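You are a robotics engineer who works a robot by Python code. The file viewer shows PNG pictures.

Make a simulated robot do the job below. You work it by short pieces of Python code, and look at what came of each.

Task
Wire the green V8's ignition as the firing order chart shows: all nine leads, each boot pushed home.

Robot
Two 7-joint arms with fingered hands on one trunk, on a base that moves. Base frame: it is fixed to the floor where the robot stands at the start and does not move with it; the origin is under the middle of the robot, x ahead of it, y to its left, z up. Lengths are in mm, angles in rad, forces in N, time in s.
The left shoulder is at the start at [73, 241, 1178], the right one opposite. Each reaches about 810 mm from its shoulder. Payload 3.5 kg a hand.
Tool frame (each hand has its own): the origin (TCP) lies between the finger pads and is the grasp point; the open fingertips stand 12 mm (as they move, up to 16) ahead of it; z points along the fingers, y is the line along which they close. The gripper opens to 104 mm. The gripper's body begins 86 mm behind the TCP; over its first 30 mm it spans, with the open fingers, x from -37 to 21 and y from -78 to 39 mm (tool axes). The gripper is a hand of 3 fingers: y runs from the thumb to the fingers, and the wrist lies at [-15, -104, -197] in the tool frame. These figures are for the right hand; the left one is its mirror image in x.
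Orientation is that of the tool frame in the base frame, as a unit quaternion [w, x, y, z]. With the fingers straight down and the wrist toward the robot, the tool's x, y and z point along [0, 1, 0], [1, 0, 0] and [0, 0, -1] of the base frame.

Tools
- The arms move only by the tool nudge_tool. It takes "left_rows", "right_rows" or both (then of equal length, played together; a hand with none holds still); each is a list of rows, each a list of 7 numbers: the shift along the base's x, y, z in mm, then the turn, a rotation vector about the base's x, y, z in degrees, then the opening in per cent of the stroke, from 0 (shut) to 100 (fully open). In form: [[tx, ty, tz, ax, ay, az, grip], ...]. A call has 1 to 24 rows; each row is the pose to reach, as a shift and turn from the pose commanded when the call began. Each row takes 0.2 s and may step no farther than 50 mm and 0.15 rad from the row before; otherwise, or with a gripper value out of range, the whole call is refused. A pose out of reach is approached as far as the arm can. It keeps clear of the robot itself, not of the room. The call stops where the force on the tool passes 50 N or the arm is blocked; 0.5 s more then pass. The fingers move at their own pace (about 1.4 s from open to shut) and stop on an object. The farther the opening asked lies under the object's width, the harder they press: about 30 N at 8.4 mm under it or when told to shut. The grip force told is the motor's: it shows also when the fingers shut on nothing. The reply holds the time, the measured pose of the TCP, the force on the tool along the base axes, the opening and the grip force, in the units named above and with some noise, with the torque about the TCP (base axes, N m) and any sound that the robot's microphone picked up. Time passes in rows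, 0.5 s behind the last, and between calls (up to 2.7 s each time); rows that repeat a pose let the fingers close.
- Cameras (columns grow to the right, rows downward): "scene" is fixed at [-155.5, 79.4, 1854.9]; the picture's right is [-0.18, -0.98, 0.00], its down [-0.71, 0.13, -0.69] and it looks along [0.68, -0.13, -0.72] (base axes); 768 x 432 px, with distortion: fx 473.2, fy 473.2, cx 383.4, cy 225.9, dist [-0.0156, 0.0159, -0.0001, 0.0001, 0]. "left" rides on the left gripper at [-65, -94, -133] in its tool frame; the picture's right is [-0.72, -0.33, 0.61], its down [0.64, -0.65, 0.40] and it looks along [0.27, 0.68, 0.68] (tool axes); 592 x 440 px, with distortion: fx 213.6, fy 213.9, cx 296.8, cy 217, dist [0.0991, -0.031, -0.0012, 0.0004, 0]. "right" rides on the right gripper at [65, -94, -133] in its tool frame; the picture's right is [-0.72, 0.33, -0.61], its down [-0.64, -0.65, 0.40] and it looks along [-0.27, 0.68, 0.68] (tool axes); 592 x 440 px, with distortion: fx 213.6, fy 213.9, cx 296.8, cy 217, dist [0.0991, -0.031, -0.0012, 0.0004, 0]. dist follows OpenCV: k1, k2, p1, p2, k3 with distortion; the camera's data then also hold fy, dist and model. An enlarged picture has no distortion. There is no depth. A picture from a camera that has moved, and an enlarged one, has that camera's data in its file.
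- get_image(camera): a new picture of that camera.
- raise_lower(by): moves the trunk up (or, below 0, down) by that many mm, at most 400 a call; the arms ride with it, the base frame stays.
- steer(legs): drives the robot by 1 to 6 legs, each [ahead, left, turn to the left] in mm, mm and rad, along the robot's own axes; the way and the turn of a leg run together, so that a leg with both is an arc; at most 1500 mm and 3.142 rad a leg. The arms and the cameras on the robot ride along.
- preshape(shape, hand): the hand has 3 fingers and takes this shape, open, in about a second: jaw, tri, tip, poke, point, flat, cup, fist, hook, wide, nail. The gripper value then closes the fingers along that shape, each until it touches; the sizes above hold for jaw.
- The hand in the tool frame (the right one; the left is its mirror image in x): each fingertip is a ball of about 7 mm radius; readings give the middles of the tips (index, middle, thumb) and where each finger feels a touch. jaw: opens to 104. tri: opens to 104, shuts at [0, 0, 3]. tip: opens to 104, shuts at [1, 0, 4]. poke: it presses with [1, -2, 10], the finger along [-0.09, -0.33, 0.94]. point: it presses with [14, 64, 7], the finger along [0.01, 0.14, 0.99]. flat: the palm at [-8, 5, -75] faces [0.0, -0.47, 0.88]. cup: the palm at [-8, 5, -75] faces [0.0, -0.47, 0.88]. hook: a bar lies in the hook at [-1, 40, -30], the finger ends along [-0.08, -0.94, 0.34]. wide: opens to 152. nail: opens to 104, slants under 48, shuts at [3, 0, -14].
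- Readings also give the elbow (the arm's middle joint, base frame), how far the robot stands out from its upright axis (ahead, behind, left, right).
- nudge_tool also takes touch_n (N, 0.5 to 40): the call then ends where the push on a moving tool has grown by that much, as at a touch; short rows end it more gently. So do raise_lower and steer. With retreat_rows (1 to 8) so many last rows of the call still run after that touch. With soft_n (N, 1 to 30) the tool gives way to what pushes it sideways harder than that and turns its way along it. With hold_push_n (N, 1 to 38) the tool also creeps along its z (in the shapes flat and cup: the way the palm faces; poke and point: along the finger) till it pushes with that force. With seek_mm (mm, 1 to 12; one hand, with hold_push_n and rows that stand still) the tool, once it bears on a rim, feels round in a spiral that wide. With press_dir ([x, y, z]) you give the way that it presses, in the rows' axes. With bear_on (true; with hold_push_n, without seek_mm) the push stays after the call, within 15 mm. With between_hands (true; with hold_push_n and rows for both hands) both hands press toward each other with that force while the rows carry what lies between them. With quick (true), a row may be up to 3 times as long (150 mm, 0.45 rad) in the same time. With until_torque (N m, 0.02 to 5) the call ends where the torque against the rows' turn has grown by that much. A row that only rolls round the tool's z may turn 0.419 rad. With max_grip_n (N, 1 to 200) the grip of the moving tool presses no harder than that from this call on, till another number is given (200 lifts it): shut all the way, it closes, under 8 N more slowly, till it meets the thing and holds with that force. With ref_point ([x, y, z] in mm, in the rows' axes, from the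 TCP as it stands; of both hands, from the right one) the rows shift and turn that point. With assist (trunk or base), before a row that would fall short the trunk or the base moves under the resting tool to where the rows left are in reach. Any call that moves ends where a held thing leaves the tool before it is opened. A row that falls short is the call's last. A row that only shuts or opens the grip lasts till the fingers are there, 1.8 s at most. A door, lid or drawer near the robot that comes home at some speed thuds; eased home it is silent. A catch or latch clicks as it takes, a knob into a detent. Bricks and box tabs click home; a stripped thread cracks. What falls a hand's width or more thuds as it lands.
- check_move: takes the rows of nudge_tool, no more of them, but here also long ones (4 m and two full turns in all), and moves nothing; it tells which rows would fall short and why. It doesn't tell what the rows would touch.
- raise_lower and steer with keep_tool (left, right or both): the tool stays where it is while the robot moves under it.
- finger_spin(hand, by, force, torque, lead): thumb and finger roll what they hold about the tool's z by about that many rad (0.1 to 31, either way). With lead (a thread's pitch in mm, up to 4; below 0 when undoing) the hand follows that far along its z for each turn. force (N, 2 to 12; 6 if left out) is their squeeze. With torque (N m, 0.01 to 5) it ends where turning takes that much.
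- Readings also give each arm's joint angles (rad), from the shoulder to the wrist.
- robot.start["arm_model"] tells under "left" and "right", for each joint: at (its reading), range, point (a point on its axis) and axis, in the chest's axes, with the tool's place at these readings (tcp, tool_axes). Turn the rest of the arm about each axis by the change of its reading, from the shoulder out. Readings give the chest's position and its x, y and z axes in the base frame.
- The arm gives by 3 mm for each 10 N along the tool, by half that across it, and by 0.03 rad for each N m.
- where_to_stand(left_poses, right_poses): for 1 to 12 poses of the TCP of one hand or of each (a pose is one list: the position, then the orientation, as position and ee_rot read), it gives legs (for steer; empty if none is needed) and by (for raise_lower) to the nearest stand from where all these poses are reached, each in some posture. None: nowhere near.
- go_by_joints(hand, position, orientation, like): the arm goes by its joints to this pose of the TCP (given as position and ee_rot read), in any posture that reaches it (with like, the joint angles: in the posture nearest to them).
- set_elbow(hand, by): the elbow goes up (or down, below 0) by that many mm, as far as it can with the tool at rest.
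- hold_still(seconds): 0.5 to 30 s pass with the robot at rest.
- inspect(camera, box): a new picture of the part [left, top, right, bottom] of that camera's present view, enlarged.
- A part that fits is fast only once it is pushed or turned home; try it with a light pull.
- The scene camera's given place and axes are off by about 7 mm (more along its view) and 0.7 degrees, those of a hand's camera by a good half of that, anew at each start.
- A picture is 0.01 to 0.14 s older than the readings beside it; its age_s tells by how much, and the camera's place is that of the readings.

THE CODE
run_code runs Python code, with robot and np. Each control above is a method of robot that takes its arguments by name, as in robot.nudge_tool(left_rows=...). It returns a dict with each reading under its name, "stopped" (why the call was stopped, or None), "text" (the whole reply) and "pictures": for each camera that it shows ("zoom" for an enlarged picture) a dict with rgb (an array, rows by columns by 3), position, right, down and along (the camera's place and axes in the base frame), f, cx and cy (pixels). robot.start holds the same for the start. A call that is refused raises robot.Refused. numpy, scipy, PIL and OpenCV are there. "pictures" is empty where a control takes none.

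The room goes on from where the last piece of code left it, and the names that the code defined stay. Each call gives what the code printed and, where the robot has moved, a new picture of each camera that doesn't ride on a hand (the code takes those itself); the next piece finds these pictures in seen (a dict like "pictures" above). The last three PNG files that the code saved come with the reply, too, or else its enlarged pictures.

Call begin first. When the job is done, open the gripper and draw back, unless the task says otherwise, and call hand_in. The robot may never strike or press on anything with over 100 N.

Request:
begin()

```text
The code runs in /workdir/runs/start0.
time_s: 0.0
left_position: [507.6, 253.5, 1025.7]
left_ee_rot: [0.0, 0.707, 0.708, 0.001]
left_contact_force: [-0.3, 0.4, 0.4]
left_wrist_torque: [0.0, -0.01, -0.04]
left_grip_width: 103.6
left_grip_force: 0.1
left_shape: jaw
left_fingertips: [[-6.1, 58.0, 2.7], [11.5, 58.9, 4.4], [-0.4, -58.6, 1.6]]
left_joint angles: [0.902, 0.532, -0.269, 2.121, 0.604, -2.005, 0.532]
left_elbow: [272.8, 387.8, 1003.0]
right_position: [446.5, -155.2, 1025.1]
right_ee_rot: [0.0, 0.707, 0.707, 0.0]
right_contact_force: [0.1, 0.2, -0.1]
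right_wrist_torque: [0.0, 0.02, -0.07]
right_grip_width: 103.4
right_grip_force: 0.1
right_shape: jaw
right_fingertips: [[5.7, 57.8, 2.8], [-11.9, 59.2, 4.0], [0.3, -58.9, 2.5]]
right_joint angles: [1.203, 0.63, -0.817, 2.335, 0.817, -2.011, 1.168]
right_elbow: [306.0, -401.5, 1069.6]
trunk travel left (down, up): [-275.0, 479.0]
robot x, y, heading: [-1.2, 1.0, -0.002]
stands out: [584.0, 240.0, 459.0, 476.0]
chest position: [53.0, -0.7, 1180.9]
chest axes: [[0.989, 0.0, -0.1482], [0.0, 1.0, 0.0], [0.1482, 0.0, 0.989]]
at 0 s; pictures: scene
```

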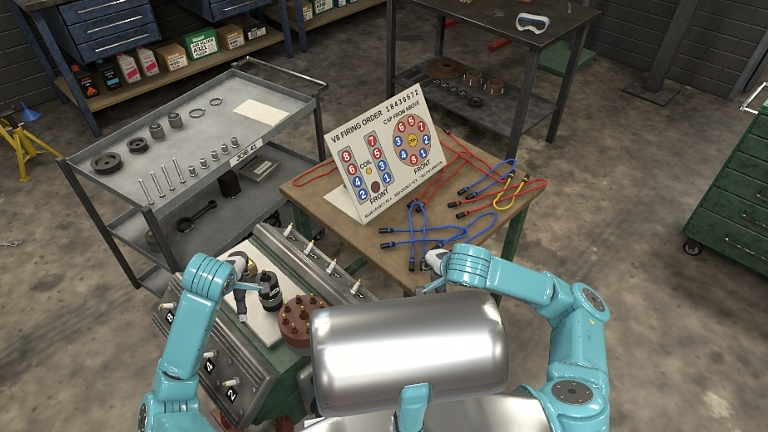

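```python
from PIL import Image
import cv2, json
print(robot.start.keys())
print(robot.start['arm_model'])
r=robot.inspect(camera='scene',box=[310,75,460,230]); Image.fromarray(r['pictures']['zoom']['rgb']).save('a.png'); print(r['text']); print({k:v for k,v in r['pictures']['zoom'].items() if k!='rgb'})
r=robot.inspect(camera='scene',box=[360,115,570,290]); Image.fromarray(r['pictures']['zoom']['rgb']).save('b.png')
r=robot.inspect(camera='scene',box=[140,210,400,430]); Image.fromarray(r['pictures']['zoom']['rgb']).save('c.png')
```

```text
dict_keys(['stopped', 'text', 'time_s', 'left_position', 'left_ee_rot', 'left_contact_force', 'left_wrist_torque', 'left_grip_width', 'left_grip_force', 'left_shape', 'left_fingertips', 'left_joint angles', 'left_elbow', 'right_position', 'right_ee_rot', 'right_contact_force', 'right_wrist_torque', 'right_grip_width', 'right_grip_force', 'right_shape', 'right_fingertips', 'right_joint angles', 'right_elbow', 'trunk travel left (down, up)', 'robot x, y, heading', 'stands out', 'chest position', 'chest axes', 'pictures', 'arm_model'])
{'left': {'at': [0.90181, 0.53302, -0.26861, 2.11988, 0.60441, -2.00503, 0.53198], 'range': [[-1.15192, 2.96706], [-0.40143, 2.56563], [-2.56563, 2.56563], [0.03491, 2.51327], [-2.86234, 2.86234], [-2.00713, 2.00713], [-3.00197, 3.00197]], 'point': [[20.0, 173.5, 0.0], [20.0, 240.5, 0.0], [81.1, 286.5, -48.3], [244.0, 387.2, -141.8], [293.2, 355.2, -68.8], [340.0, 268.1, 92.6], [379.3, 268.1, 54.0]], 'axis': [[0.0, -1.0, 0.0], [0.6202, 0.0, 0.7844], [-0.6756, -0.5082, 0.5342], [0.2197, -0.8304, -0.512], [-0.2476, 0.4602, -0.8526], [-0.3554, -0.8618, -0.362], [-0.7135, -0.0001, 0.7006]], 'slides': [False, False, False, False, False, False, False], 'tcp': [472.6, 253.0, -87.0], 'tool_axes': [[0.0, 1.0, 0.0001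], [0.989, 0.0, 0.1482], [0.1482, 0.0001, -0.989]]}, 'right': {'at': [1.20306, 0.63024, -0.81594, 2.33473, 0.81716, -2.0101, 1.16745], 'range': [[-1.15192, 2.96706], [-0.40143, 2.56563], [-2.56563, 2.56563], [0.03491, 2.51327], [-2.86234, 2.86234], [-2.00713, 2.00713], [-3.00197, 3.00197]], 'point': [[20.0, -173.5, 0.0], [20.0, -240.5, 0.0], [88.2, -293.8, -26.3], [266.0, -401.4, -73.7], [289.6, -327.7, -21.0], [279.3, -170.1, 83.4], [318.6, -170.1, 44.8]], 'axis': [[0.0, -1.0, 0.0], [-0.3595, 0.0, -0.9331], [0.7539, -0.5893, -0.2905], [-0.1149, -0.5535, 0.8249], [-0.0543, 0.8326, 0.5512], [0.6447, -0.3923, 0.6561], [0.7132, -0.0002, -0.7009]], 'slides': [False, False, False, False, False, False, False], 'tcp': [411.8, -155.1, -96.3], 'tool_axes': [[0.0, 1.0, -0.0004], [0.989, 0.0001, 0.1478], [0.1478, -0.0003, -0.989]]}}
2.80 times; it has an f, cx and cy of its own
{'position': array([-155.5,   79.4, 1854.9]), 'right': array([-0.1819, -0.9833,  0.    ]), 'down': array([-0.7083,  0.1311, -0.6937]), 'along': array([ 0.6821, -0.1262, -0.7203]), 'f': 1326.7, 'cx': 379.4, 'cy': 423.7, 'age_s': 0.121}
at 0 s; pictures: a.png, b.png, c.png
```

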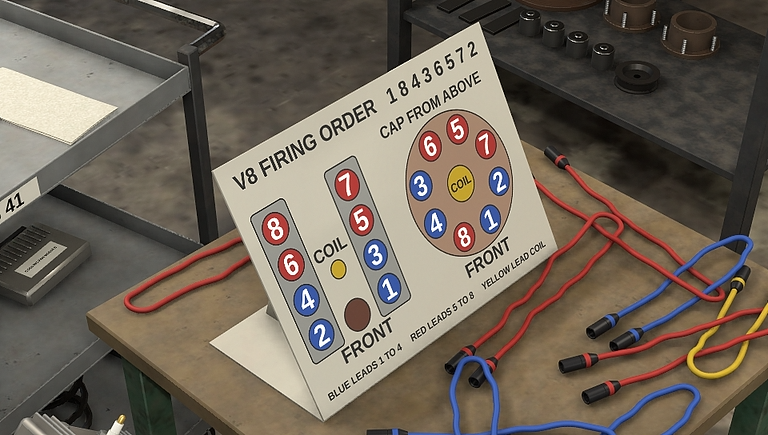

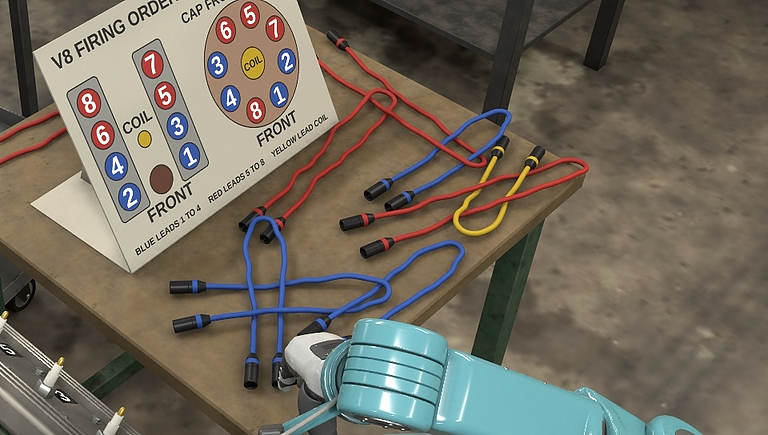

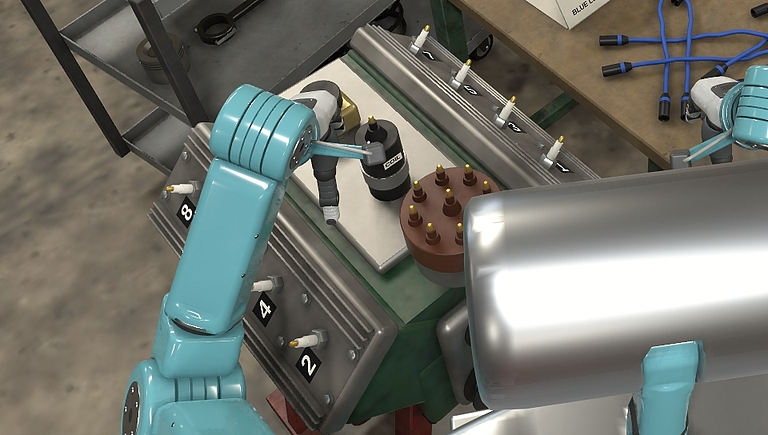

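```python
def shot(cam,name=None,box=None):
    if box is None:
        r=robot.get_image(camera=cam); p=r['pictures'][cam]
    else:
        r=robot.inspect(camera=cam,box=box); p=r['pictures']['zoom']
    if name: Image.fromarray(p['rgb']).save(name)
    return p
pl=shot('left'); pr=shot('right')
Image.fromarray(pl['rgb']).resize((1184,880),Image.LANCZOS).save('a.png')
Image.fromarray(pr['rgb']).resize((1184,880),Image.LANCZOS).save('b.png')
print({k:v for k,v in pl.items() if k!='rgb'})
print({k:v for k,v in pr.items() if k!='rgb'})
import inspect as _i
print([m for m in dir(robot) if not m.startswith('_')])
```

```text
{'position': array([ 412.4,  187.7, 1157.3]), 'right': array([-0.3261, -0.7199, -0.6127]), 'down': array([-0.6534,  0.64  , -0.4042]), 'along': array([ 0.683 ,  0.2685, -0.6792]), 'f': 213.6, 'cx': 296.8, 'cy': 217.0, 'fy': 213.9, 'dist': array([ 0.0991, -0.031 , -0.0012,  0.0004,  0.    ]), 'model': 'radial', 'age_s': 0.043}
{'position': array([ 351.5,  -90.4, 1157.7]), 'right': array([ 0.3272, -0.7187,  0.6135]), 'down': array([-0.6526, -0.6414, -0.4034]), 'along': array([ 0.6835, -0.2684, -0.6788]), 'f': 213.6, 'cx': 296.8, 'cy': 217.0, 'fy': 213.9, 'dist': array([ 0.0991, -0.031 , -0.0012,  0.0004,  0.    ]), 'model': 'radial', 'age_s': 0.043}
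['Refused', 'start']
at 0 s; pictures: a.png, b.png
```

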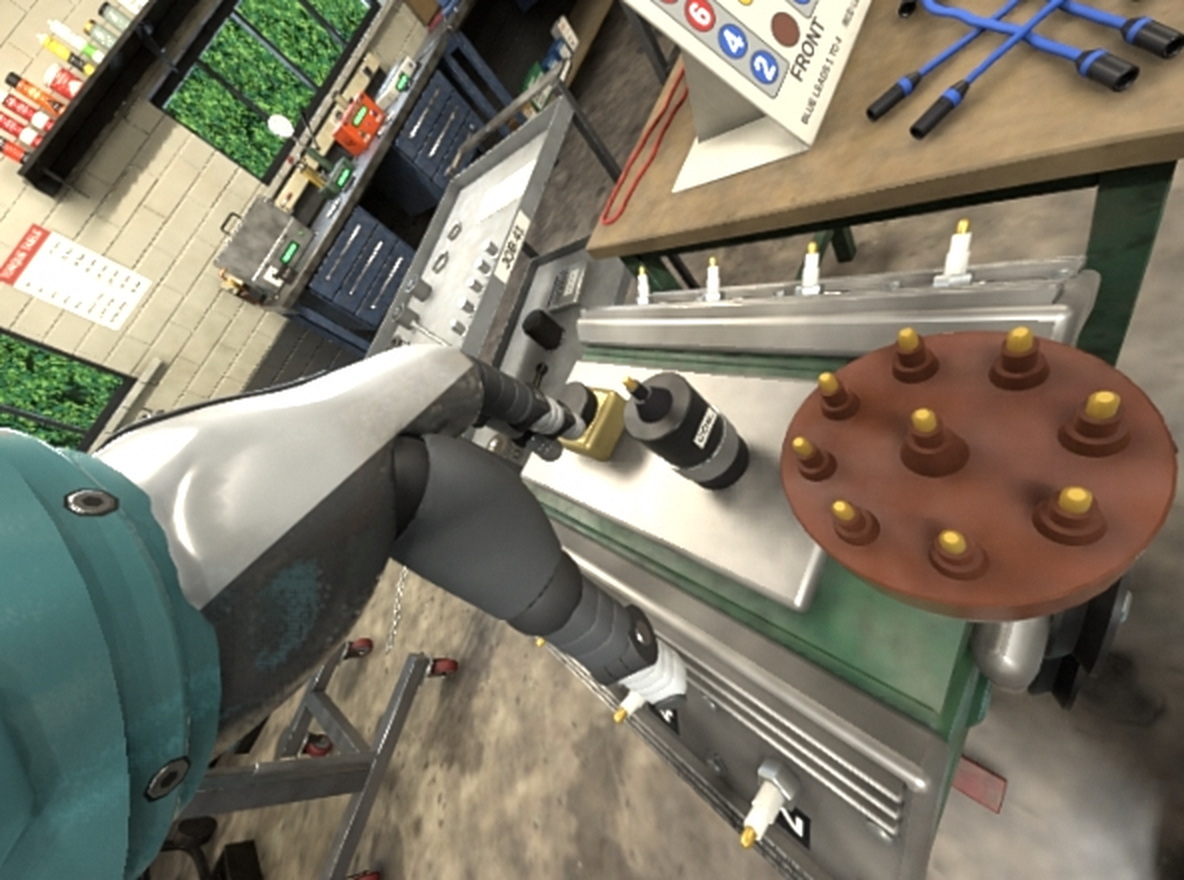

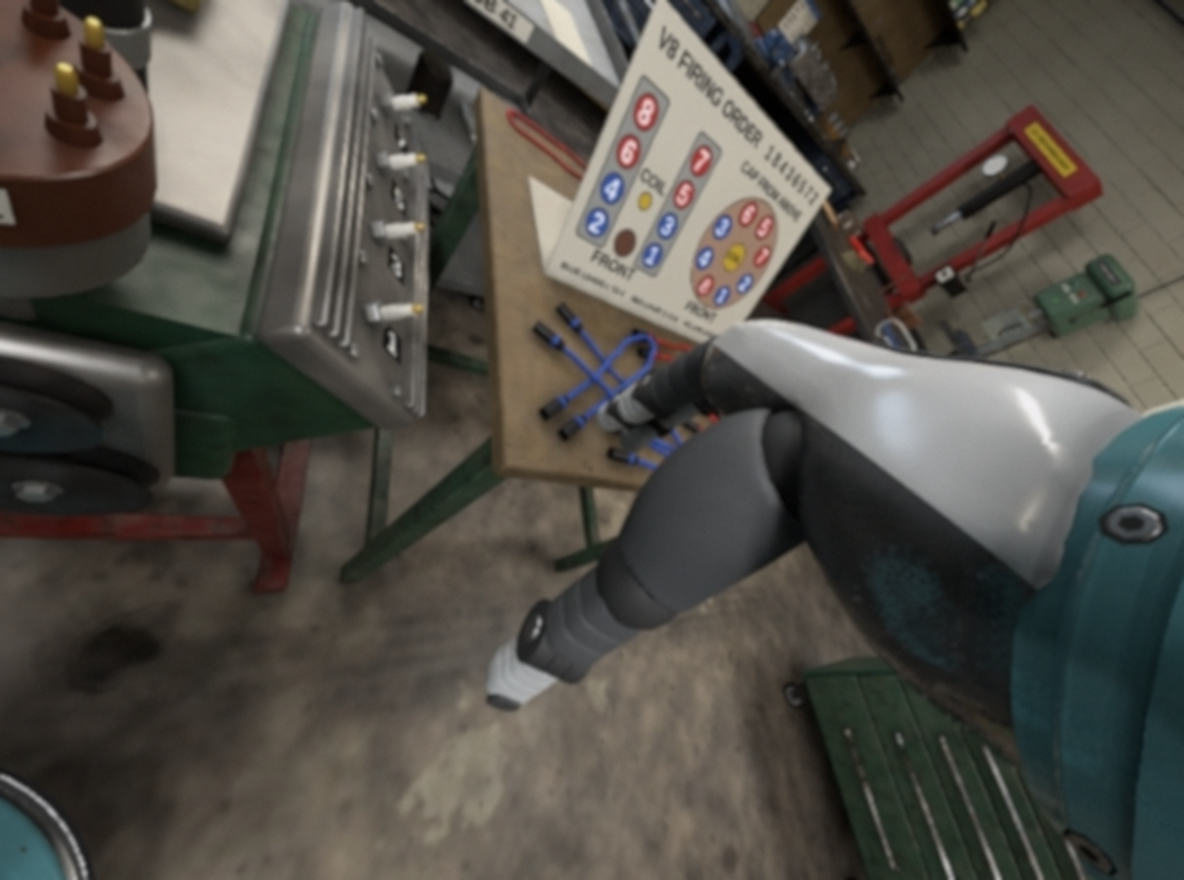

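```python
from scipy.spatial.transform import Rotation as Rot
from PIL import ImageDraw
np.set_printoptions(precision=3,suppress=True,linewidth=160)
def camK(p):
    return np.array([[p['f'],0,p['cx']],[0,p.get('fy',p['f']),p['cy']],[0,0,1.]]), np.array(p.get('dist',np.zeros(5)),float)
def camR(p):
    M=np.array([p['right'],p['down'],p['along']],float).T
    U,_,Vt=np.linalg.svd(M); return U@Vt
def ray(p,uv):
    K,d=camK(p)
    xy=cv2.undistortPointsIter(np.array([[uv]],float),K,d,None,None,(3,100,1e-9))[0,0]
    v=camR(p)@np.array([xy[0],xy[1],1.]); return np.array(p['position'],float), v/np.linalg.norm(v)
def proj(p,X):
    K,d=camK(p); X=np.atleast_2d(np.array(X,float))
    Xc=(X-p['position'])@camR(p)
    uv,_=cv2.projectPoints(Xc,np.zeros(3),np.zeros(3),K,d); return uv[:,0]
def onz(p,uv,z):
    o,v=ray(p,uv); return o+v*(z-o[2])/v[2]
def tri(obs):
    A=np.zeros((3,3)); b=np.zeros(3); rs=[]
    for p,uv in obs:
        o,v=ray(p,uv); M=np.eye(3)-np.outer(v,v); A+=M; b+=M@o; rs.append((o,M))
    X=np.linalg.solve(A,b); return X,np.array([np.linalg.norm(M@(X-o)) for o,M in rs])
pl0,pr0=pl,pr
s1=shot('scene','a.png',[220,210,370,330])
s2=shot('scene','b.png',[150,290,290,410])
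s3=shot('scene','c.png',[330,90,450,190])
for s in (s1,s2,s3): print({k:v for k,v in s.items() if k!='rgb'}, s['rgb'].shape)
```

```text
{'position': array([-155.5,   79.4, 1854.9]), 'right': array([-0.182, -0.983,  0.   ]), 'down': array([-0.708,  0.131, -0.694]), 'along': array([ 0.682, -0.126, -0.72 ]), 'f': 1711.9, 'cx': 704.5, 'cy': 57.5, 'age_s': 0.121} (435, 768, 3)
{'position': array([-155.5,   79.4, 1854.9]), 'right': array([-0.182, -0.983,  0.   ]), 'down': array([-0.708,  0.131, -0.694]), 'along': array([ 0.682, -0.126, -0.72 ]), 'f': 1707.2, 'cx': 975.2, 'cy': -231.7, 'age_s': 0.121} (435, 768, 3)
{'position': array([-155.5,   79.4, 1854.9]), 'right': array([-0.182, -0.983,  0.   ]), 'down': array([-0.708,  0.131, -0.694]), 'along': array([ 0.682, -0.126, -0.72 ]), 'f': 2056.9, 'cx': 355.1, 'cy': 591.3, 'age_s': 0.121} (435, 768, 3)
at 0 s; pictures: a.png, b.png, c.png
```

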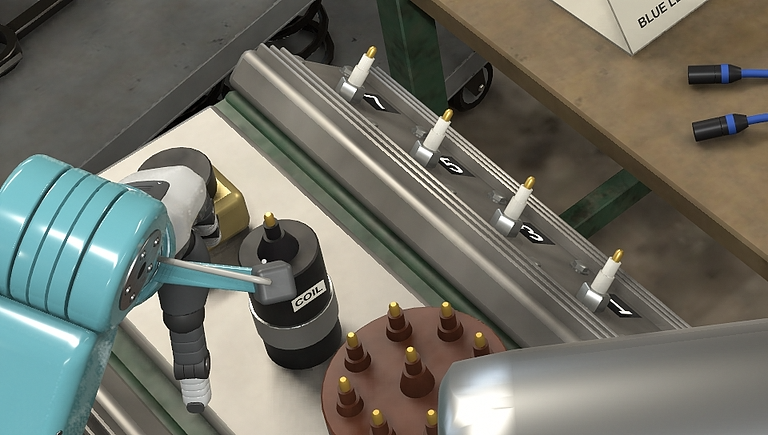

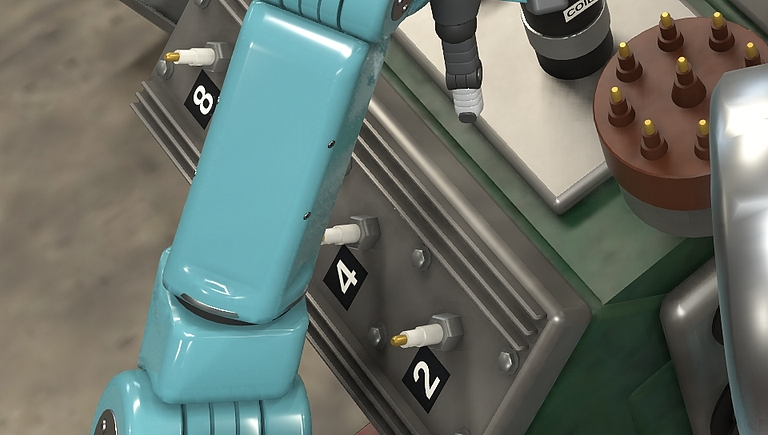

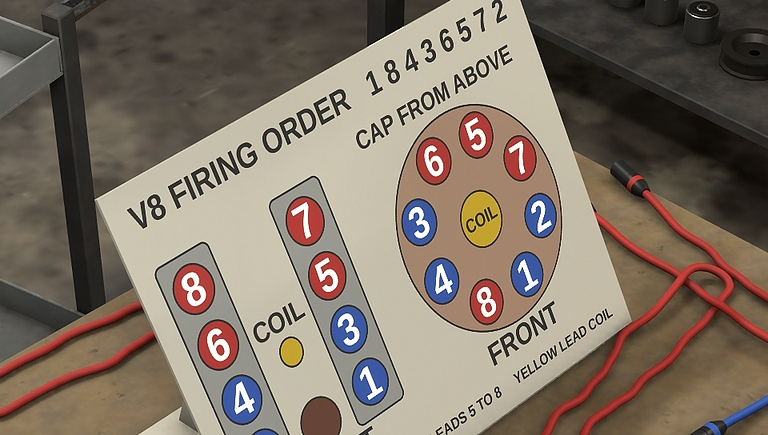

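```python
L=lambda x,y:(pl0,((x-0.5)/2,(y-0.5)/2))
Rr=lambda x,y:(pr0,((x-0.5)/2,(y-0.5)/2))
pts={
'p1':[L(962,222),(s1,(619,252)),Rr(421,310)],
'p3':[L(812,244),(s1,(531,179)),Rr(422,229)],
'p5':[L(712,259),(s1,(449,112)),Rr(424,159)],
'p7':[L(642,268),(s1,(373,48)),Rr(426,98)],
'p2':[L(747,843),(s2,(393,342))],
'coil':[L(628,380),(s1,(268,214))],
'cc':[L(922,414),(s1,(410,349))],
'cA':[L(907,333),(s1,(393,304))],
'cB':[L(1019,333),(s1,(445,304))],
'cC':[L(1104,398),(s1,(479,334))],
'cD':[L(827,378),(s1,(352,334))],
'cE':[L(800,442),(s1,(343,378))],
'cF':[L(841,507),(s1,(376,411))],
'cG':[L(951,538),(s1,(431,411))],
}
for k,o in pts.items(): print(k,*tri(o))
```

```text
p1 [639.611  -7.024 835.281] [ 7.555 14.176  7.065]
p3 [718.704  49.504 839.139] [ 7.368 13.983  7.683]
p5 [798.077 105.455 842.067] [ 6.399 14.628  9.575]
p7 [876.433 159.917 845.85 ] [ 4.622 14.869 10.97 ]
p2 [407.995 361.839 794.29 ] [0.814 0.814]
coil [ 512.227  210.994 1066.347] [5.707 5.707]
cc [487.305 143.528 960.317] [10.272 10.272]
cA [ 470.486  148.272 1036.833] [11.914 11.914]
cB [ 475.278  120.925 1009.485] [3.875 3.875]
cC [465.074 106.97  977.849] [2.948 2.948]
cD [ 462.763  170.998 1038.654] [20.753 20.753]
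cE [529.474 186.113 897.039] [23.23 23.23]
cF [532.705 182.778 817.307] [4.78 4.78]
cG [473.287 149.36  889.12 ] [5.785 5.785]
at 0 s; pictures: none, as the robot has not moved
```

```python
import time, os
print(os.cpu_count())
AM=robot.start['arm_model']
def q2R(q): return Rot.from_quat([q[1],q[2],q[3],q[0]]).as_matrix()
def R2q(R):
    x,y,z,w=Rot.from_matrix(R).as_quat(); return [float(w),float(x),float(y),float(z)]
def rv(v): return Rot.from_rotvec(np.array(v,float)).as_matrix()
def unit(v):
    v=np.array(v,float); return v/np.linalg.norm(v)
def rod(a,t):
    K=np.array([[0,-a[2],a[1]],[a[2],0,-a[0]],[-a[1],a[0],0]]); return np.eye(3)+np.sin(t)*K+(1-np.cos(t))*K@K
ARM={}
for h in ('left','right'):
    m=AM[h]; Rt=np.array(m['tool_axes']).T; U,_,Vt=np.linalg.svd(Rt)
    ARM[h]=dict(at=np.array(m['at']),rng=np.array(m['range']),pt=np.array(m['point']),ax=np.array([unit(a) for a in m['axis']]),tcp=np.array(m['tcp']),R=U@Vt)
def fk(h,q,full=False):
    m=ARM[h]; R=np.eye(3); t=np.zeros(3); P=[];A=[]
    for i in range(7):
        P.append(R@m['pt'][i]+t); A.append(R@m['ax'][i])
        Ri=rod(m['ax'][i],q[i]-m['at'][i]); t=t+R@(m['pt'][i]-Ri@m['pt'][i]); R=R@Ri
    p=R@m['tcp']+t; Rt=R@m['R']
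    return (p,Rt,np.array(P),np.array(A)) if full else (p,Rt)
S=robot.start
for h in ('left','right'):
    p,R=fk(h,S[h+'_joint angles']); C=np.array(S['chest axes']).T
    print(C@p+S['chest position'], S[h+'_position'])
    p,R,P,A=fk(h,np.zeros(7),True); print(p,'\n',R,'\n',P,'\n',A)
r=robot.check_move(left_rows=[[0,0,100,0,0,0,100]]); print(r)
```

```text
2
[ 507.466  251.728 1025.025] [507.6, 253.5, 1025.7]
[ -15.149  225.344 -800.504] 
 [[ 0.     0.799 -0.602]
 [ 1.    -0.     0.   ]
 [-0.    -0.602 -0.799]] 
 [[  20.     173.5      0.   ]
 [  20.     240.5      0.   ]
 [  20.004  240.542  -90.455]
 [  48.731  240.5   -301.628]
 [  19.992  240.491 -390.778]
 [  20.077  240.474 -580.057]
 [  20.077  240.464 -635.143]] 
 [[ 0. -1.  0.]
 [ 1.  0. -0.]
 [ 0. -0.  1.]
 [ 0. -1.  0.]
 [-0.  0.  1.]
 [-0. -1.  0.]
 [-0.  0.  1.]]
[ 445.763 -155.802 1024.315] [446.5, -155.2, 1025.1]
[ -15.291 -225.527 -800.59 ] 
 [[-0.     0.799 -0.602]
 [ 1.     0.    -0.   ]
 [-0.    -0.602 -0.799]] 
 [[  20.    -173.5      0.   ]
 [  20.    -240.5      0.   ]
 [  19.976 -240.482  -90.464]
 [  48.672 -240.511 -301.685]
 [  19.992 -240.483 -390.81 ]
 [  20.016 -240.531 -580.133]
 [  20.028 -240.547 -635.219]] 
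 [[ 0. -1.  0.]
 [-1.  0.  0.]
 [-0.  0. -1.]
 [ 0. -1.  0.]
 [-0. -0. -1.]
 [ 0. -1.  0.]
 [-0. -0. -1.]]
{'stopped': None, 'text': 'every row is in reach\nleft fingertips at the last pose, as now bent (base frame): [[566.0, 247.0, 1122.0], [567.0, 264.0, 1121.0], [449.0, 253.0, 1123.0]]', 'every row is in reach': '', 'left fingertips at the last pose, as now bent (base frame)': [[566.0, 247.0, 1122.0], [567.0, 264.0, 1121.0], [449.0, 253.0, 1123.0]], 'pictures': {}}
at 0 s; pictures: scene
```

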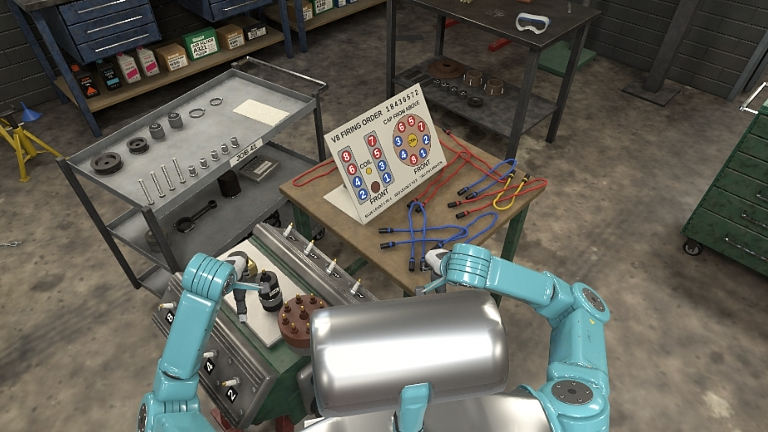

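```python
ST=dict(robot.start)
GR={'left':100.,'right':100.}
def upd(r):
    for k,v in r.items():
        if k not in('pictures',): ST[k]=v
    return r
def pose(h): return np.array(ST[h+'_position'],float), q2R(ST[h+'_ee_rot'])
def brief(r,hs=('left','right')):
    s='t=%.1f stop=%s'%(r.get('time_s',-1),r.get('stopped'))
    for h in hs:
        s+='\n  %s p=%s F=%s w=%s gf=%s q=%s'%(h[0].upper(),r.get(h+'_position'),r.get(h+'_contact_force'),r.get(h+'_grip_width'),r.get(h+'_grip_force'),np.round(r.get(h+'_joint angles'),2).tolist())
    known=set(robot.start.keys())
    for k,v in r.items():
        if k not in known: s+='\n  * %s: %s'%(k,v)
    print(s)
def mkrows(h,p,R,grip=None,step=35,astep=0.11,n=None):
    p0,R0=pose(h)
    d=np.zeros(3) if p is None else np.array(p,float)-p0
    w=np.zeros(3) if R is None else Rot.from_matrix(R@R0.T).as_rotvec()
    if n is None: n=max(1,int(np.ceil(max(np.linalg.norm(d)/step,np.linalg.norm(w)/astep))))
    g=GR[h] if grip is None else grip
    return [list(map(float,np.r_[d*(i+1)/n,np.degrees(w)*(i+1)/n,g])) for i in range(n)]
def goto(h,p=None,R=None,grip=None,step=35,astep=0.11,quiet=False,hold=0,**kw):
    if grip is not None: GR[h]=grip
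    while True:
        rows=mkrows(h,p,R,None,step,astep)
        last=len(rows)+hold<=24
        rows=rows+[rows[-1]]*hold if last else rows[:min(24,len(rows)-1)]
        r=upd(robot.nudge_tool(**{h+'_rows':rows},**kw))
        if last or r['stopped']: break
    if not quiet or r['stopped']: brief(r,(h,))
    return r
r=upd(robot.raise_lower(by=150)); print(r['text'])
pl=shot('left'); pr=shot('right')
Image.fromarray(pl['rgb']).resize((1184,880),Image.LANCZOS).save('a.png')
Image.fromarray(pr['rgb']).resize((1184,880),Image.LANCZOS).save('b.png')
pl1,pr1=pl,pr
```

```text
time_s: 2.4
left_position: [508.7, 253.0, 1174.5]
left_ee_rot: [-0.002, 0.707, 0.707, -0.002]
left_contact_force: [0.9, 0.0, 0.8]
left_wrist_torque: [0.01, 0.0, 0.0]
left_grip_width: 103.6
left_grip_force: 0.1
left_shape: jaw
left_fingertips: [[-6.1, 58.0, 2.7], [11.5, 58.9, 4.4], [-0.4, -58.6, 1.6]]
left_joint angles: [0.874, 0.515, -0.319, 1.967, 0.583, -1.929, 0.49]
left_elbow: [252.6, 382.9, 1166.0]
right_position: [447.4, -156.1, 1174.7]
right_ee_rot: [-0.001, 0.706, 0.708, -0.001]
right_contact_force: [-0.1, -0.7, 0.3]
right_wrist_torque: [0.04, -0.02, 0.03]
right_grip_width: 103.4
right_grip_force: 0.0
right_shape: jaw
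right_fingertips: [[5.7, 57.8, 2.8], [-11.9, 59.2, 4.0], [0.3, -58.9, 2.5]]
right_joint angles: [1.037, 0.536, -0.712, 2.199, 0.703, -2.012, 0.988]
right_elbow: [275.8, -377.7, 1199.0]
trunk travel left (down, up): [-425.0, 329.0]
robot x, y, heading: [-1.1, 1.0, -0.002]
stands out: [584.0, 240.0, 453.0, 452.0]
chest position: [18.4, -0.5, 1328.1]
chest axes: [[0.9987, 0.0, -0.0513], [0.0, 1.0, 0.0], [0.0513, 0.0, 0.9987]]
at 2 s; pictures: scene, a.png, b.png
```

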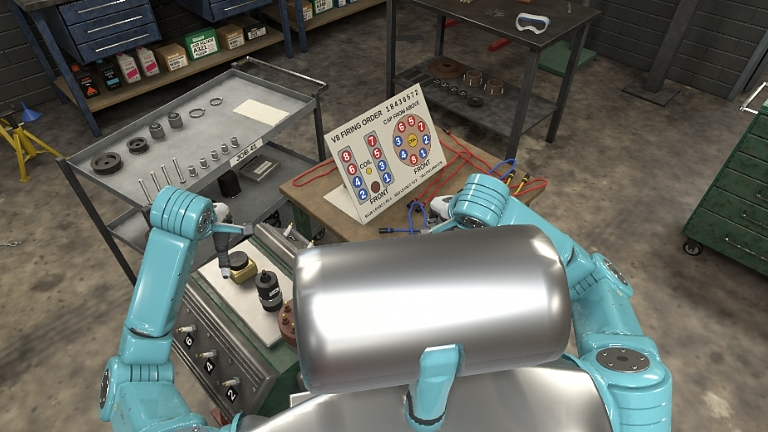

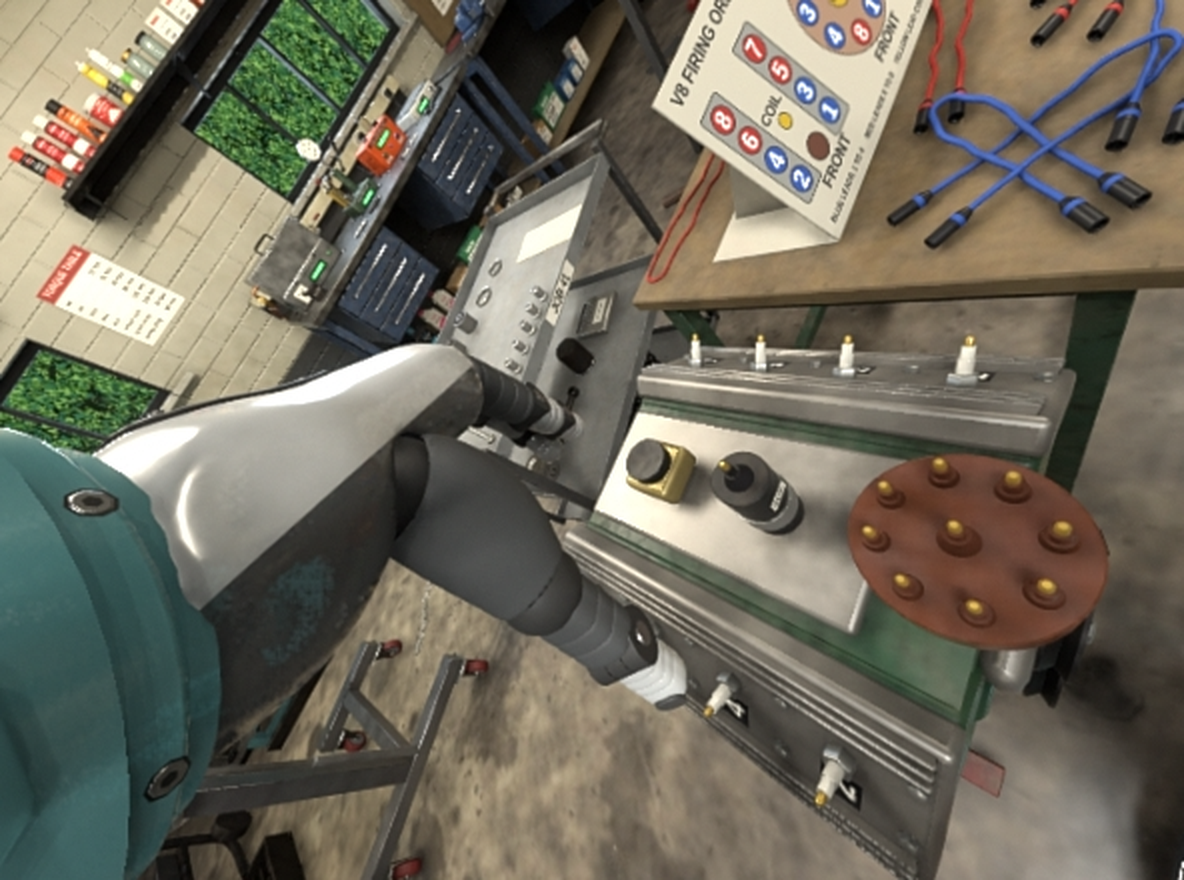

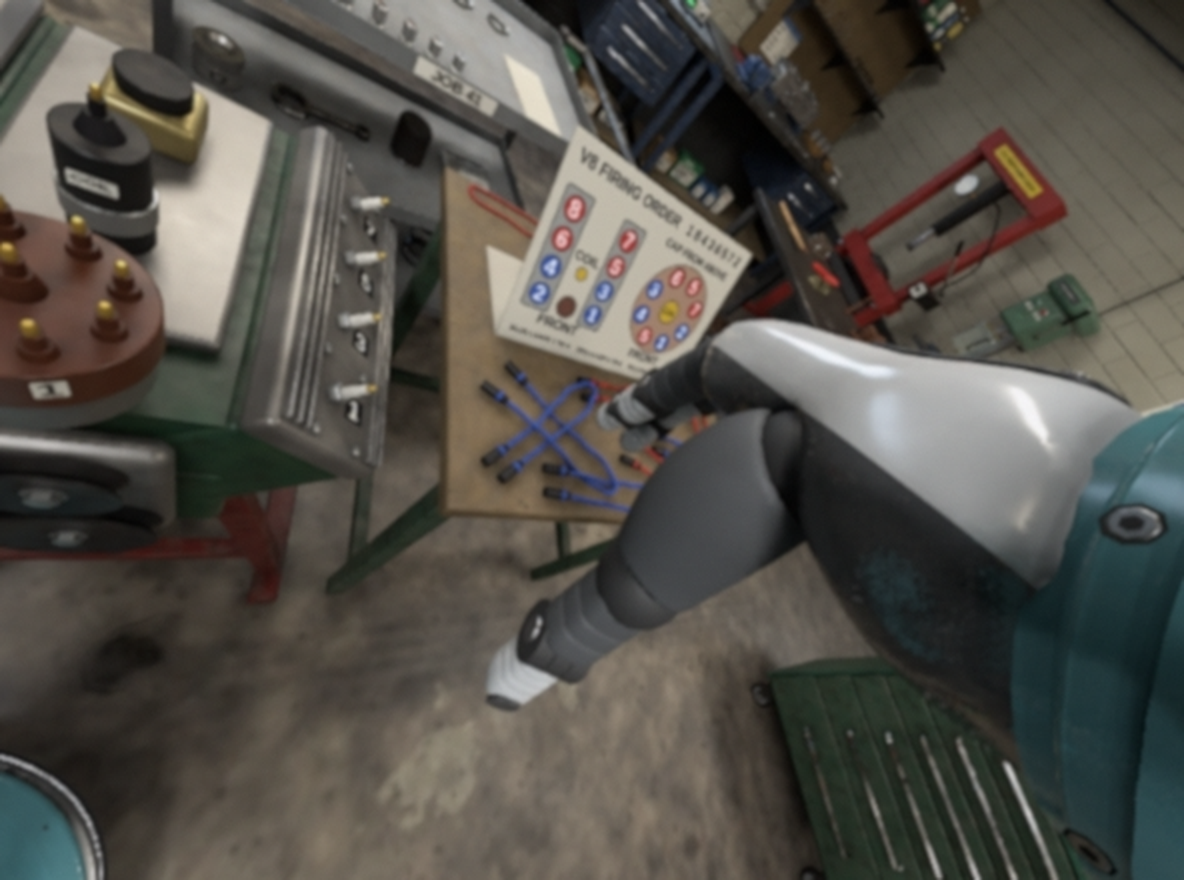

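```python
L1=lambda x,y:(pl1,((x-0.5)/2,(y-0.5)/2))
R1=lambda x,y:(pr1,((x-0.5)/2,(y-0.5)/2))
pts={
'p1':[L(962,225),L1(970,341),Rr(418,310),R1(372,389)],
'p3':[L(812,247),L1(848,339),Rr(419,229),R1(377,318)],
'p5':[L(712,261),L1(761,339),Rr(422,159),R1(382,257)],
'p7':[L(642,270),L1(696,337),Rr(424,98),R1(386,201)],
'p2':[L(748,839),L1(821,800)],
'p4':[L(620,715),L1(709,712)],
'coil':[L(629,382),L1(724,465),R1(95,90)],
'cc':[L(922,418),L1(954,527),R1(7,251)],
'c5':[L(907,337),L1(939,465),R1(77,223)],
'c7':[L(1019,337),L1(1012,480),R1(122,267),Rr(94,26)],
'c2':[L(1104,402),L1(1063,529),R1(105,308),Rr(65,73)],
'c1':[L(1077,497),L1(1047,586),R1(29,327)],
'c6':[L(827,381),L1(884,487)],
'c3':[L(800,445),L1(868,532)],
'c4':[L(841,510),L1(900,580)],
'c8':[L(951,541),L1(975,606)],
}
T0={}
for k,o in pts.items():
    X,e=tri(o); T0[k]=X; print(k,X,e)
print('table',tri([L(585,250),L1(634,303),Rr(480,92),R1(443,157)]), tri([Rr(497,466),R1(445,508)]))
print('chart bottom left',tri([L(810,147),L1(838,240),Rr(548,272),R1(495,333)]))
print('chart top left',tri([L1(653,103),Rr(661,0),R1(579,127)]))
print('chart top right',tri([Rr(832,193),R1(752,260)]))
```

```text
p1 [643.198  -9.161 836.557] [2.045 0.376 0.603 1.771]
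p3 [725.433  47.347 837.742] [1.602 1.191 0.833 2.01 ]
p5 [808.378 103.288 838.403] [1.652 0.446 1.563 2.161]
p7 [888.537 158.21  842.024] [1.433 0.863 2.416 0.923]
p2 [409.705 339.169 839.851] [0.268 0.268]
p4 [493.159 393.623 841.271] [0.324 0.324]
coil [610.486 223.167 975.754] [0.938 1.234 0.651]
cc [487.616 141.123 974.565] [1.338 0.752 1.968]
c5 [511.046 126.342 996.835] [4.439 3.737 1.844]
c7 [501.142 102.244 983.332] [10.746  9.208 11.456  9.249]
c2 [479.187  99.192 967.196] [14.591 15.933 14.495 15.998]
c1 [457.403 123.274 936.769] [ 5.004  8.995 13.737]
c6 [530.768 149.146 965.386] [0.164 0.164]
c3 [511.775 176.82  967.889] [0.09 0.09]
c4 [480.706 183.125 965.027] [0.124 0.124]
c8 [453.371 164.091 964.318] [0.643 0.643]
table (array([1118.651,  196.041,  796.127]), array([ 0.99 ,  4.057,  9.507, 12.611])) (array([ 610.474, -161.857,  766.736]), array([0.927, 0.927]))
chart bottom left (array([888.856, -58.407, 796.994]), array([1.46 , 0.249, 4.283, 2.877]))
chart top left (array([1013.114,   26.13 , 1057.406]), array([0.404, 1.06 , 1.217]))
chart top right (array([1228.274, -313.187, 1058.97 ]), array([1.38, 1.38]))
at 2 s; pictures: none, as the robot has not moved
```

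```python
z1=shot('left','a.png',[415,215,565,330])
z2=shot('left','b.png',[435,40,591,135])
z3=shot('left','c.png',[335,325,455,415])
for s in (z1,z2,z3): print({k:v for k,v in s.items() if k!='rgb'}, s['rgb'].shape)
```

```text
{'position': array([ 413.7,  187.1, 1307.9]), 'right': array([-0.331, -0.718, -0.612]), 'down': array([-0.654,  0.642, -0.4  ]), 'along': array([ 0.68 ,  0.268, -0.682]), 'f': 861.5, 'cx': -433.7, 'cy': 7.4, 'age_s': 0.042} (444, 592, 3)
{'position': array([ 413.7,  187.1, 1307.9]), 'right': array([-0.331, -0.718, -0.612]), 'down': array([-0.654,  0.642, -0.4  ]), 'along': array([ 0.68 ,  0.268, -0.682]), 'f': 866.5, 'cx': -524.1, 'cy': 709.7, 'age_s': 0.042} (444, 592, 3)
{'position': array([ 413.7,  187.1, 1307.9]), 'right': array([-0.331, -0.718, -0.612]), 'down': array([-0.654,  0.642, -0.4  ]), 'along': array([ 0.68 ,  0.268, -0.682]), 'f': 1111.2, 'cx': -187.8, 'cy': -531.4, 'age_s': 0.042} (444, 592, 3)
at 2 s; pictures: a.png, b.png, c.png
```

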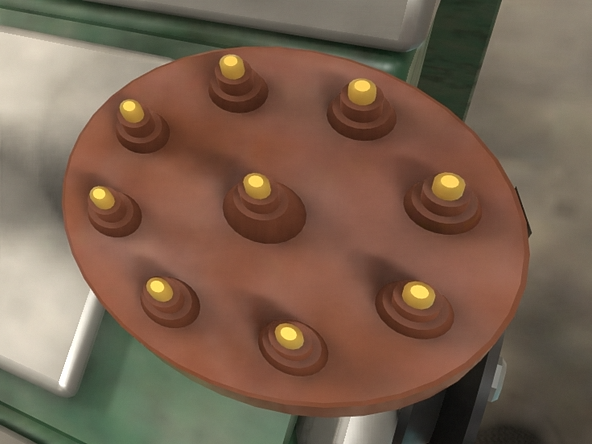

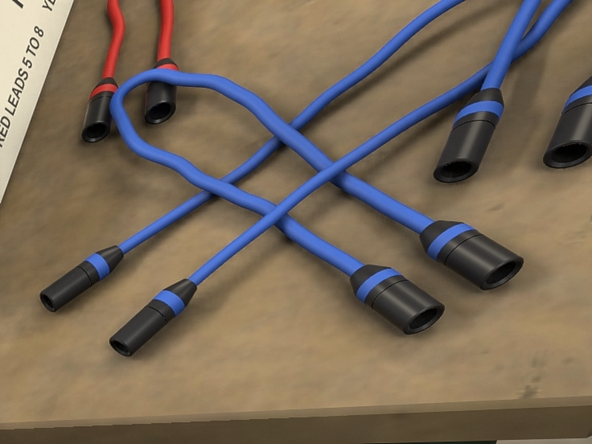

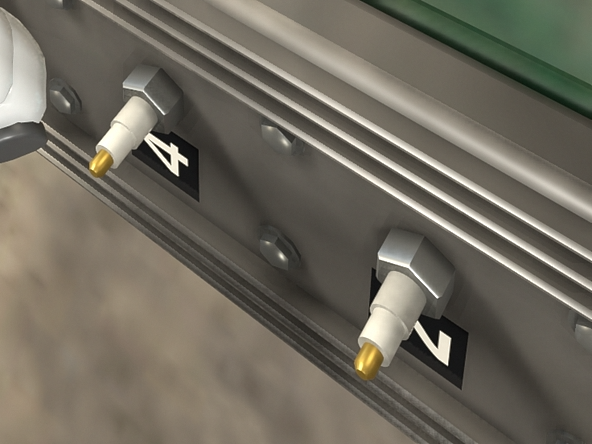

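```python
Rd=np.array([[0,1,0],[1,0,0],[0,0,-1.]])
def Rz(d): return rod(np.array([0,0,1.]),np.radians(d))
def Ry(d): return rod(np.array([0,1.,0]),np.radians(d))
def Rx(d): return rod(np.array([1.,0,0]),np.radians(d))
# nominal camera in tool frame from readings
CAM0={}
for h,p in (('left',pl0),('right',pr0)):
    pt=np.array(robot.start[h+'_position']); Rt=q2R(robot.start[h+'_ee_rot'])
    CAM0[h]=(Rt.T@(p['position']-pt), Rt.T@camR(p)); print(CAM0[h])
for h,p in (('left',pl1),('right',pr1)):
    pt,Rt=pose(h); print(Rt.T@(p['position']-pt), Rt.T@camR(p))
def look_pose(h,target,dist,R,uv):
    c,Rc=CAM0[h]; v=unit([(uv[0]-296.8)/213.6,(uv[1]-217)/213.9,1])
    return np.array(target)-R@(c+Rc@v*dist)
cc=T0['cc']
cands=[]
for yaw,pit,rol,dist,uv in [(0,0,0,280,(450,230)),(-40,0,0,290,(420,150)),(-70,0,0,300,(400,100)),(-30,-20,0,280,(470,330)),(20,-10,0,280,(480,200)),(0,-20,-20,280,(430,300)),(-20,0,25,300,(380,150)),(-60,-20,0,280,(440,300))]:
    R=Rz(yaw)@Ry(pit)@Rx(rol)@Rd; p=look_pose('left',cc,dist,R,uv)
    p0,R0=pose('left')
    row=list(np.r_[p-p0,np.degrees(Rot.from_matrix(R@R0.T).as_rotvec()),100])
    r=robot.check_move(left_rows=[[float(x) for x in row]]); print(yaw,pit,rol,p,r['text'][:200].split('\n')[0])
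    cands.append((p,R))
r=robot.get_image(camera='left'); print(r.keys()); print(r['text'])
```

```text
(array([ -65.479,  -95.107, -131.827]), array([[-0.72 ,  0.64 ,  0.267],
       [-0.328, -0.653,  0.683],
       [ 0.611,  0.404,  0.681]]))
(array([  64.8,  -95. , -132.6]), array([[-0.719, -0.641, -0.268],
       [ 0.327, -0.653,  0.683],
       [-0.614,  0.403,  0.679]]))
[ -65.9    -95.753 -132.86 ] [[-0.718  0.642  0.268]
 [-0.328 -0.652  0.684]
 [ 0.614  0.404  0.679]]
[  66.369  -95.188 -132.631] [[-0.72  -0.64  -0.27 ]
 [ 0.325 -0.654  0.683]
 [-0.613  0.404  0.679]]
0 0 0 [ 490.108  254.577 1102.585] every row is in reach
-40 0 0 [ 527.405  303.807 1062.497] every row is in reach
-70 0 0 [ 606.934  310.604 1025.631] every row is in reach
-30 -20 0 [ 540.184  181.544 1141.034] every row is in reach
20 -10 0 [ 416.026  275.526 1089.551] every row is in reach
0 -20 -20 [ 489.289  237.639 1099.902] every row is in reach
-20 0 25 [ 411.994  251.035 1099.707] every row is in reach
-60 -20 0 [ 536.423  173.301 1126.787] every row is in reach
dict_keys(['stopped', 'text', 'taken', 'pictures'])
taken
at 2 s; pictures: scene
```

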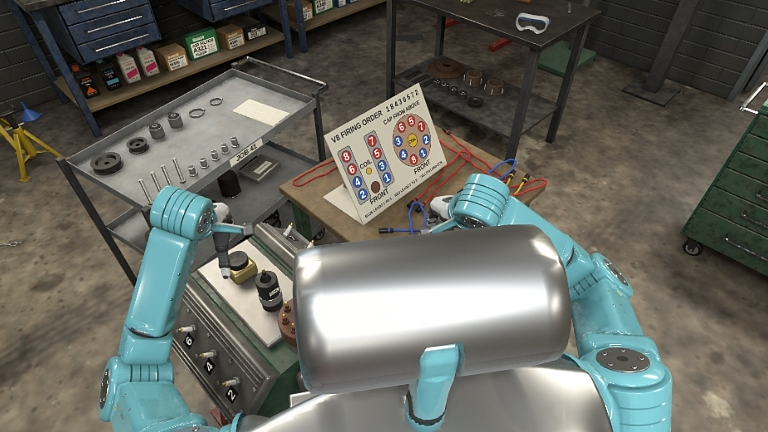

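```python
ea=np.radians(34.3); EB=np.array([np.cos(ea),np.sin(ea),0]); EL=np.array([-np.sin(ea),np.cos(ea),0]); EZ=np.array([0,0,1.])
T={}
T['cc']=T0['cc'].copy(); T['coil']=T0['coil'].copy()
# angle clockwise from above, measured from the front
for i,n in enumerate([8,4,3,6,5,7,2,1]):
    a=np.radians(22.5+45*i); T['c%d'%n]=np.r_[T0['cc'][:2],966]+42*(-EB*np.cos(a)+EL*np.sin(a))
for i,n in enumerate([1,3,5,7]): T['p%d'%n]=T0['p1']+EB*100*i+[0,0,2]
for i,n in enumerate([2,4,6,8]): T['p%d'%n]=T0['p2']+EB*100*i
def zoom_at(cam,full,X,half):
    uv=proj(full,X)[0]
    H,W=full['rgb'].shape[:2]
    if (np.array(X)-full['position'])@full['along']<20: return None
    if not(3<uv[0]<W-3 and 3<uv[1]<H-3): return None
    b=[max(0,uv[0]-half),max(0,uv[1]-half*0.75),min(W,uv[0]+half),min(H,uv[1]+half*0.75)]
    return shot(cam,None,[int(round(x)) for x in b])
VIEWS=[]
def capture(h,keys=('cc','coil','p1','p3','p5','p7','p2','p4','p6','p8')):
    upd(robot.hold_still(seconds=0.6))
    full=shot(h); v=dict(h=h,full=full,pose=pose(h),z={},st=dict(ST))
    for k in keys:
        d=np.linalg.norm(T[k]-full['position'])
        z=zoom_at(h,full,T[k],max(50,213*85/d) if k=='cc' else 50)
        if z is not None: v['z'][k]=z
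    VIEWS.append(v); return v
def sheet(ims,name,cols=3,size=(400,300),labels=None):
    rows=(len(ims)+cols-1)//cols
    W=Image.new('RGB',(cols*size[0],rows*size[1]))
    for i,im in enumerate(ims):
        im=(im if isinstance(im,Image.Image) else Image.fromarray(im)).resize(size,Image.LANCZOS)
        if labels: ImageDraw.Draw(im).text((3,3),str(labels[i]),fill=(0,255,0))
        W.paste(im,((i%cols)*size[0],(i//cols)*size[1]))
    W.save(name)
t0=time.time()
capture('left')
for i in [0,4,5,6,1,7,3]:
    p,R=cands[i]
    p=p.copy(); p[2]=max(p[2],1090)
    r=goto('left',p,R)
    if r['stopped']: break
    capture('left')
print(time.time()-t0)
sheet([v['full']['rgb'] for v in VIEWS],'a.png')
```

```text
t=4.1 stop=None
  L p=[490.7, 256.1, 1101.8] F=[-0.7, -0.2, -0.9] w=103.6 gf=0.1 q=[0.64, 0.6, -0.35, 2.05, 0.54, -1.73, 0.55]
  * left joints allow a turn about the tool's z of: [3.491, -0.524]
t=6.0 stop=None
  L p=[415.8, 276.0, 1091.8] F=[0.0, 0.2, 0.0] w=103.6 gf=0.1 q=[0.35, 0.67, -0.36, 2.45, 0.17, -1.86, 0.93]
  * left joints allow a turn about the tool's z of: [4.538, -0.175]
t=8.2 stop=None
  L p=[489.6, 235.7, 1099.0] F=[0.1, -0.7, -0.2] w=103.6 gf=0.0 q=[0.24, 0.73, -0.16, 2.19, 0.62, -1.08, 0.65]
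  * left joints allow a turn about the tool's z of: [3.665, -1.047]
t=10.8 stop=None
  L p=[411.4, 252.6, 1098.4] F=[0.3, -0.7, 0.2] w=103.6 gf=0.0 q=[0.61, 0.79, -0.63, 2.44, 0.41, -1.82, 0.4]
  * left joints allow a turn about the tool's z of: [4.189, -0.349]
t=13.1 stop=None
  L p=[527.7, 301.9, 1090.1] F=[-1.1, -0.5, 0.3] w=103.6 gf=0.0 q=[0.79, 0.78, -0.41, 1.6, 1.18, -1.4, -0.33]
  * left joints allow a turn about the tool's z of: [1.396, -1.571]
t=15.0 stop=None
  L p=[537.7, 173.3, 1127.7] F=[0.1, 0.2, 0.9] w=103.6 gf=0.0 q=[0.77, 0.6, -0.37, 1.62, 1.38, -1.26, -0.6]
  * left joints allow a turn about the tool's z of: [2.443, -1.92]
t=17.1 stop=None
  L p=[538.8, 180.0, 1140.7] F=[-0.1, 0.8, 0.0] w=103.6 gf=0.0 q=[0.66, 0.6, -0.37, 1.97, 0.8, -1.22, 0.13]
  * left joints allow a turn about the tool's z of: [3.142, -1.396]
114.26423907279968
at 18 s; pictures: scene, a.png
```

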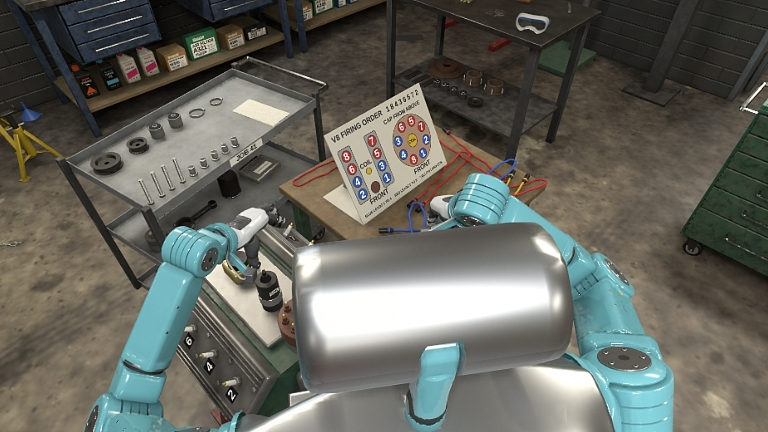

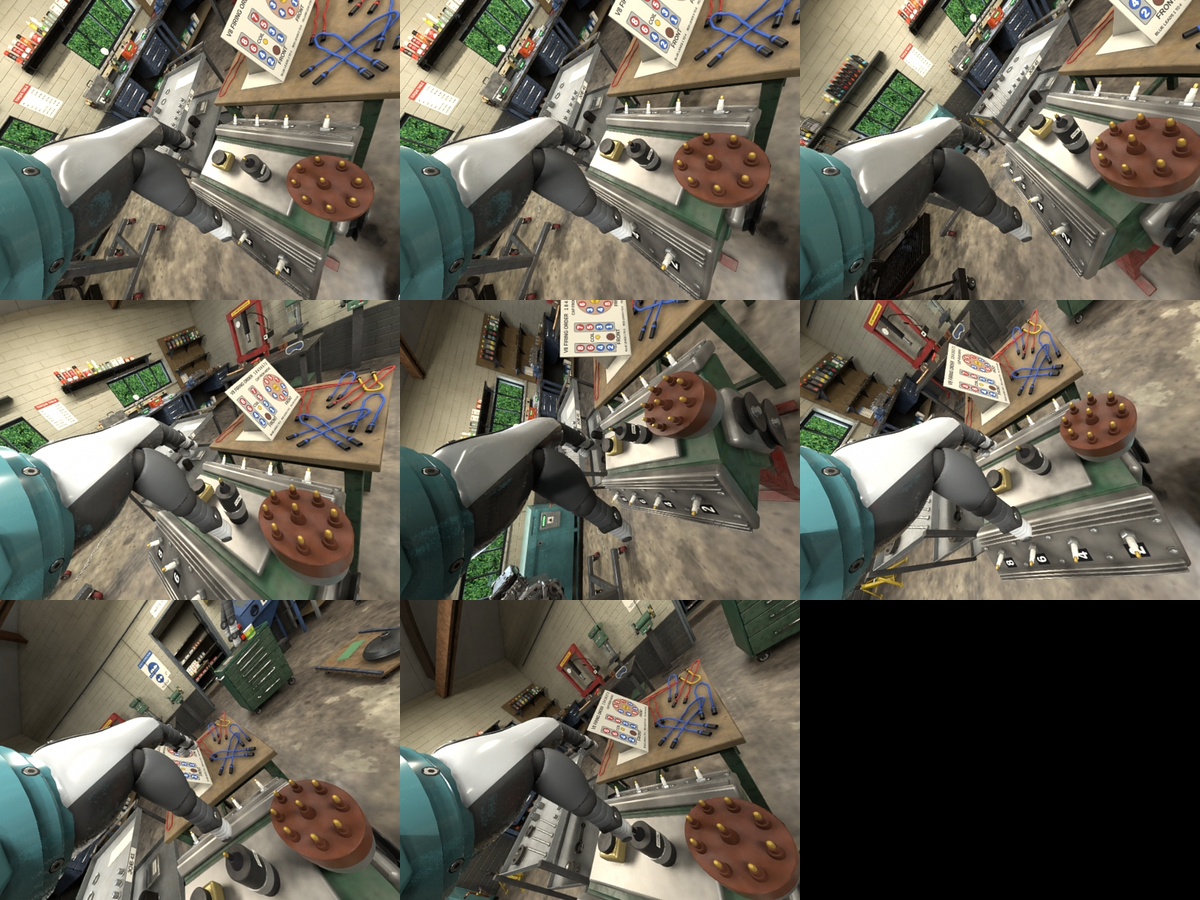

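```python
goto('left',[520,380,1180],Ry(-15)@Rd)
capture('left')
c2=[]
for yaw,pit,rol,dist,uv in [(0,0,0,290,(60,150)),(30,0,0,290,(140,200)),(60,-10,0,290,(170,180)),(45,-25,0,280,(150,330)),(80,-20,0,290,(150,280)),(20,-10,-25,300,(190,150)),(30,-20,25,280,(150,330)),(100,-10,0,300,(150,120))]:
    R=Rz(yaw)@Ry(pit)@Rx(rol)@Rd; p=look_pose('right',cc,dist,R,uv); p[2]=max(p[2],1080)
    p0,R0=pose('right')
    row=list(np.r_[p-p0,np.degrees(Rot.from_matrix(R@R0.T).as_rotvec()),100])
    r=robot.check_move(right_rows=[[float(x) for x in row]]); print(yaw,pit,rol,p,r['text'][:200].split('\n')[0])
    c2.append((p,R))
```

```text
t=19.3 stop=None
  L p=[519.2, 380.0, 1180.2] F=[0.4, 0.0, -0.6] w=103.6 gf=0.0 q=[0.56, 0.9, -0.07, 1.99, 0.78, -1.4, 0.37]
  * left joints allow a turn about the tool's z of: [3.316, -1.047]
0 0 0 [ 482.778  -62.318 1080.   ] every row is in reach
30 0 0 [ 538.426   12.075 1097.93 ] every row is in reach
60 -10 0 [ 565.556   13.714 1080.   ] every row is in reach
45 -25 0 [ 518.496  114.262 1136.244] every row is in reach
80 -20 0 [ 556.272  108.321 1127.405] every row is in reach
20 -10 -25 [ 409.992   17.85  1096.727] every row is in reach
30 -20 25 [ 560.627   69.627 1106.371] every row is in reach
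100 -10 0 [ 685.263   82.135 1080.   ] right hand would fall short: row 1 (row 1: the arm is stretched; short by 94.0 mm and 0.471 rad; no clear posture reaches the last pose from here; it does with the base 200.0 mm ahead and 0.0 to the l
at 20 s; pictures: scene, 131_zoom.png, 132_zoom.png, 133_zoom.png
```

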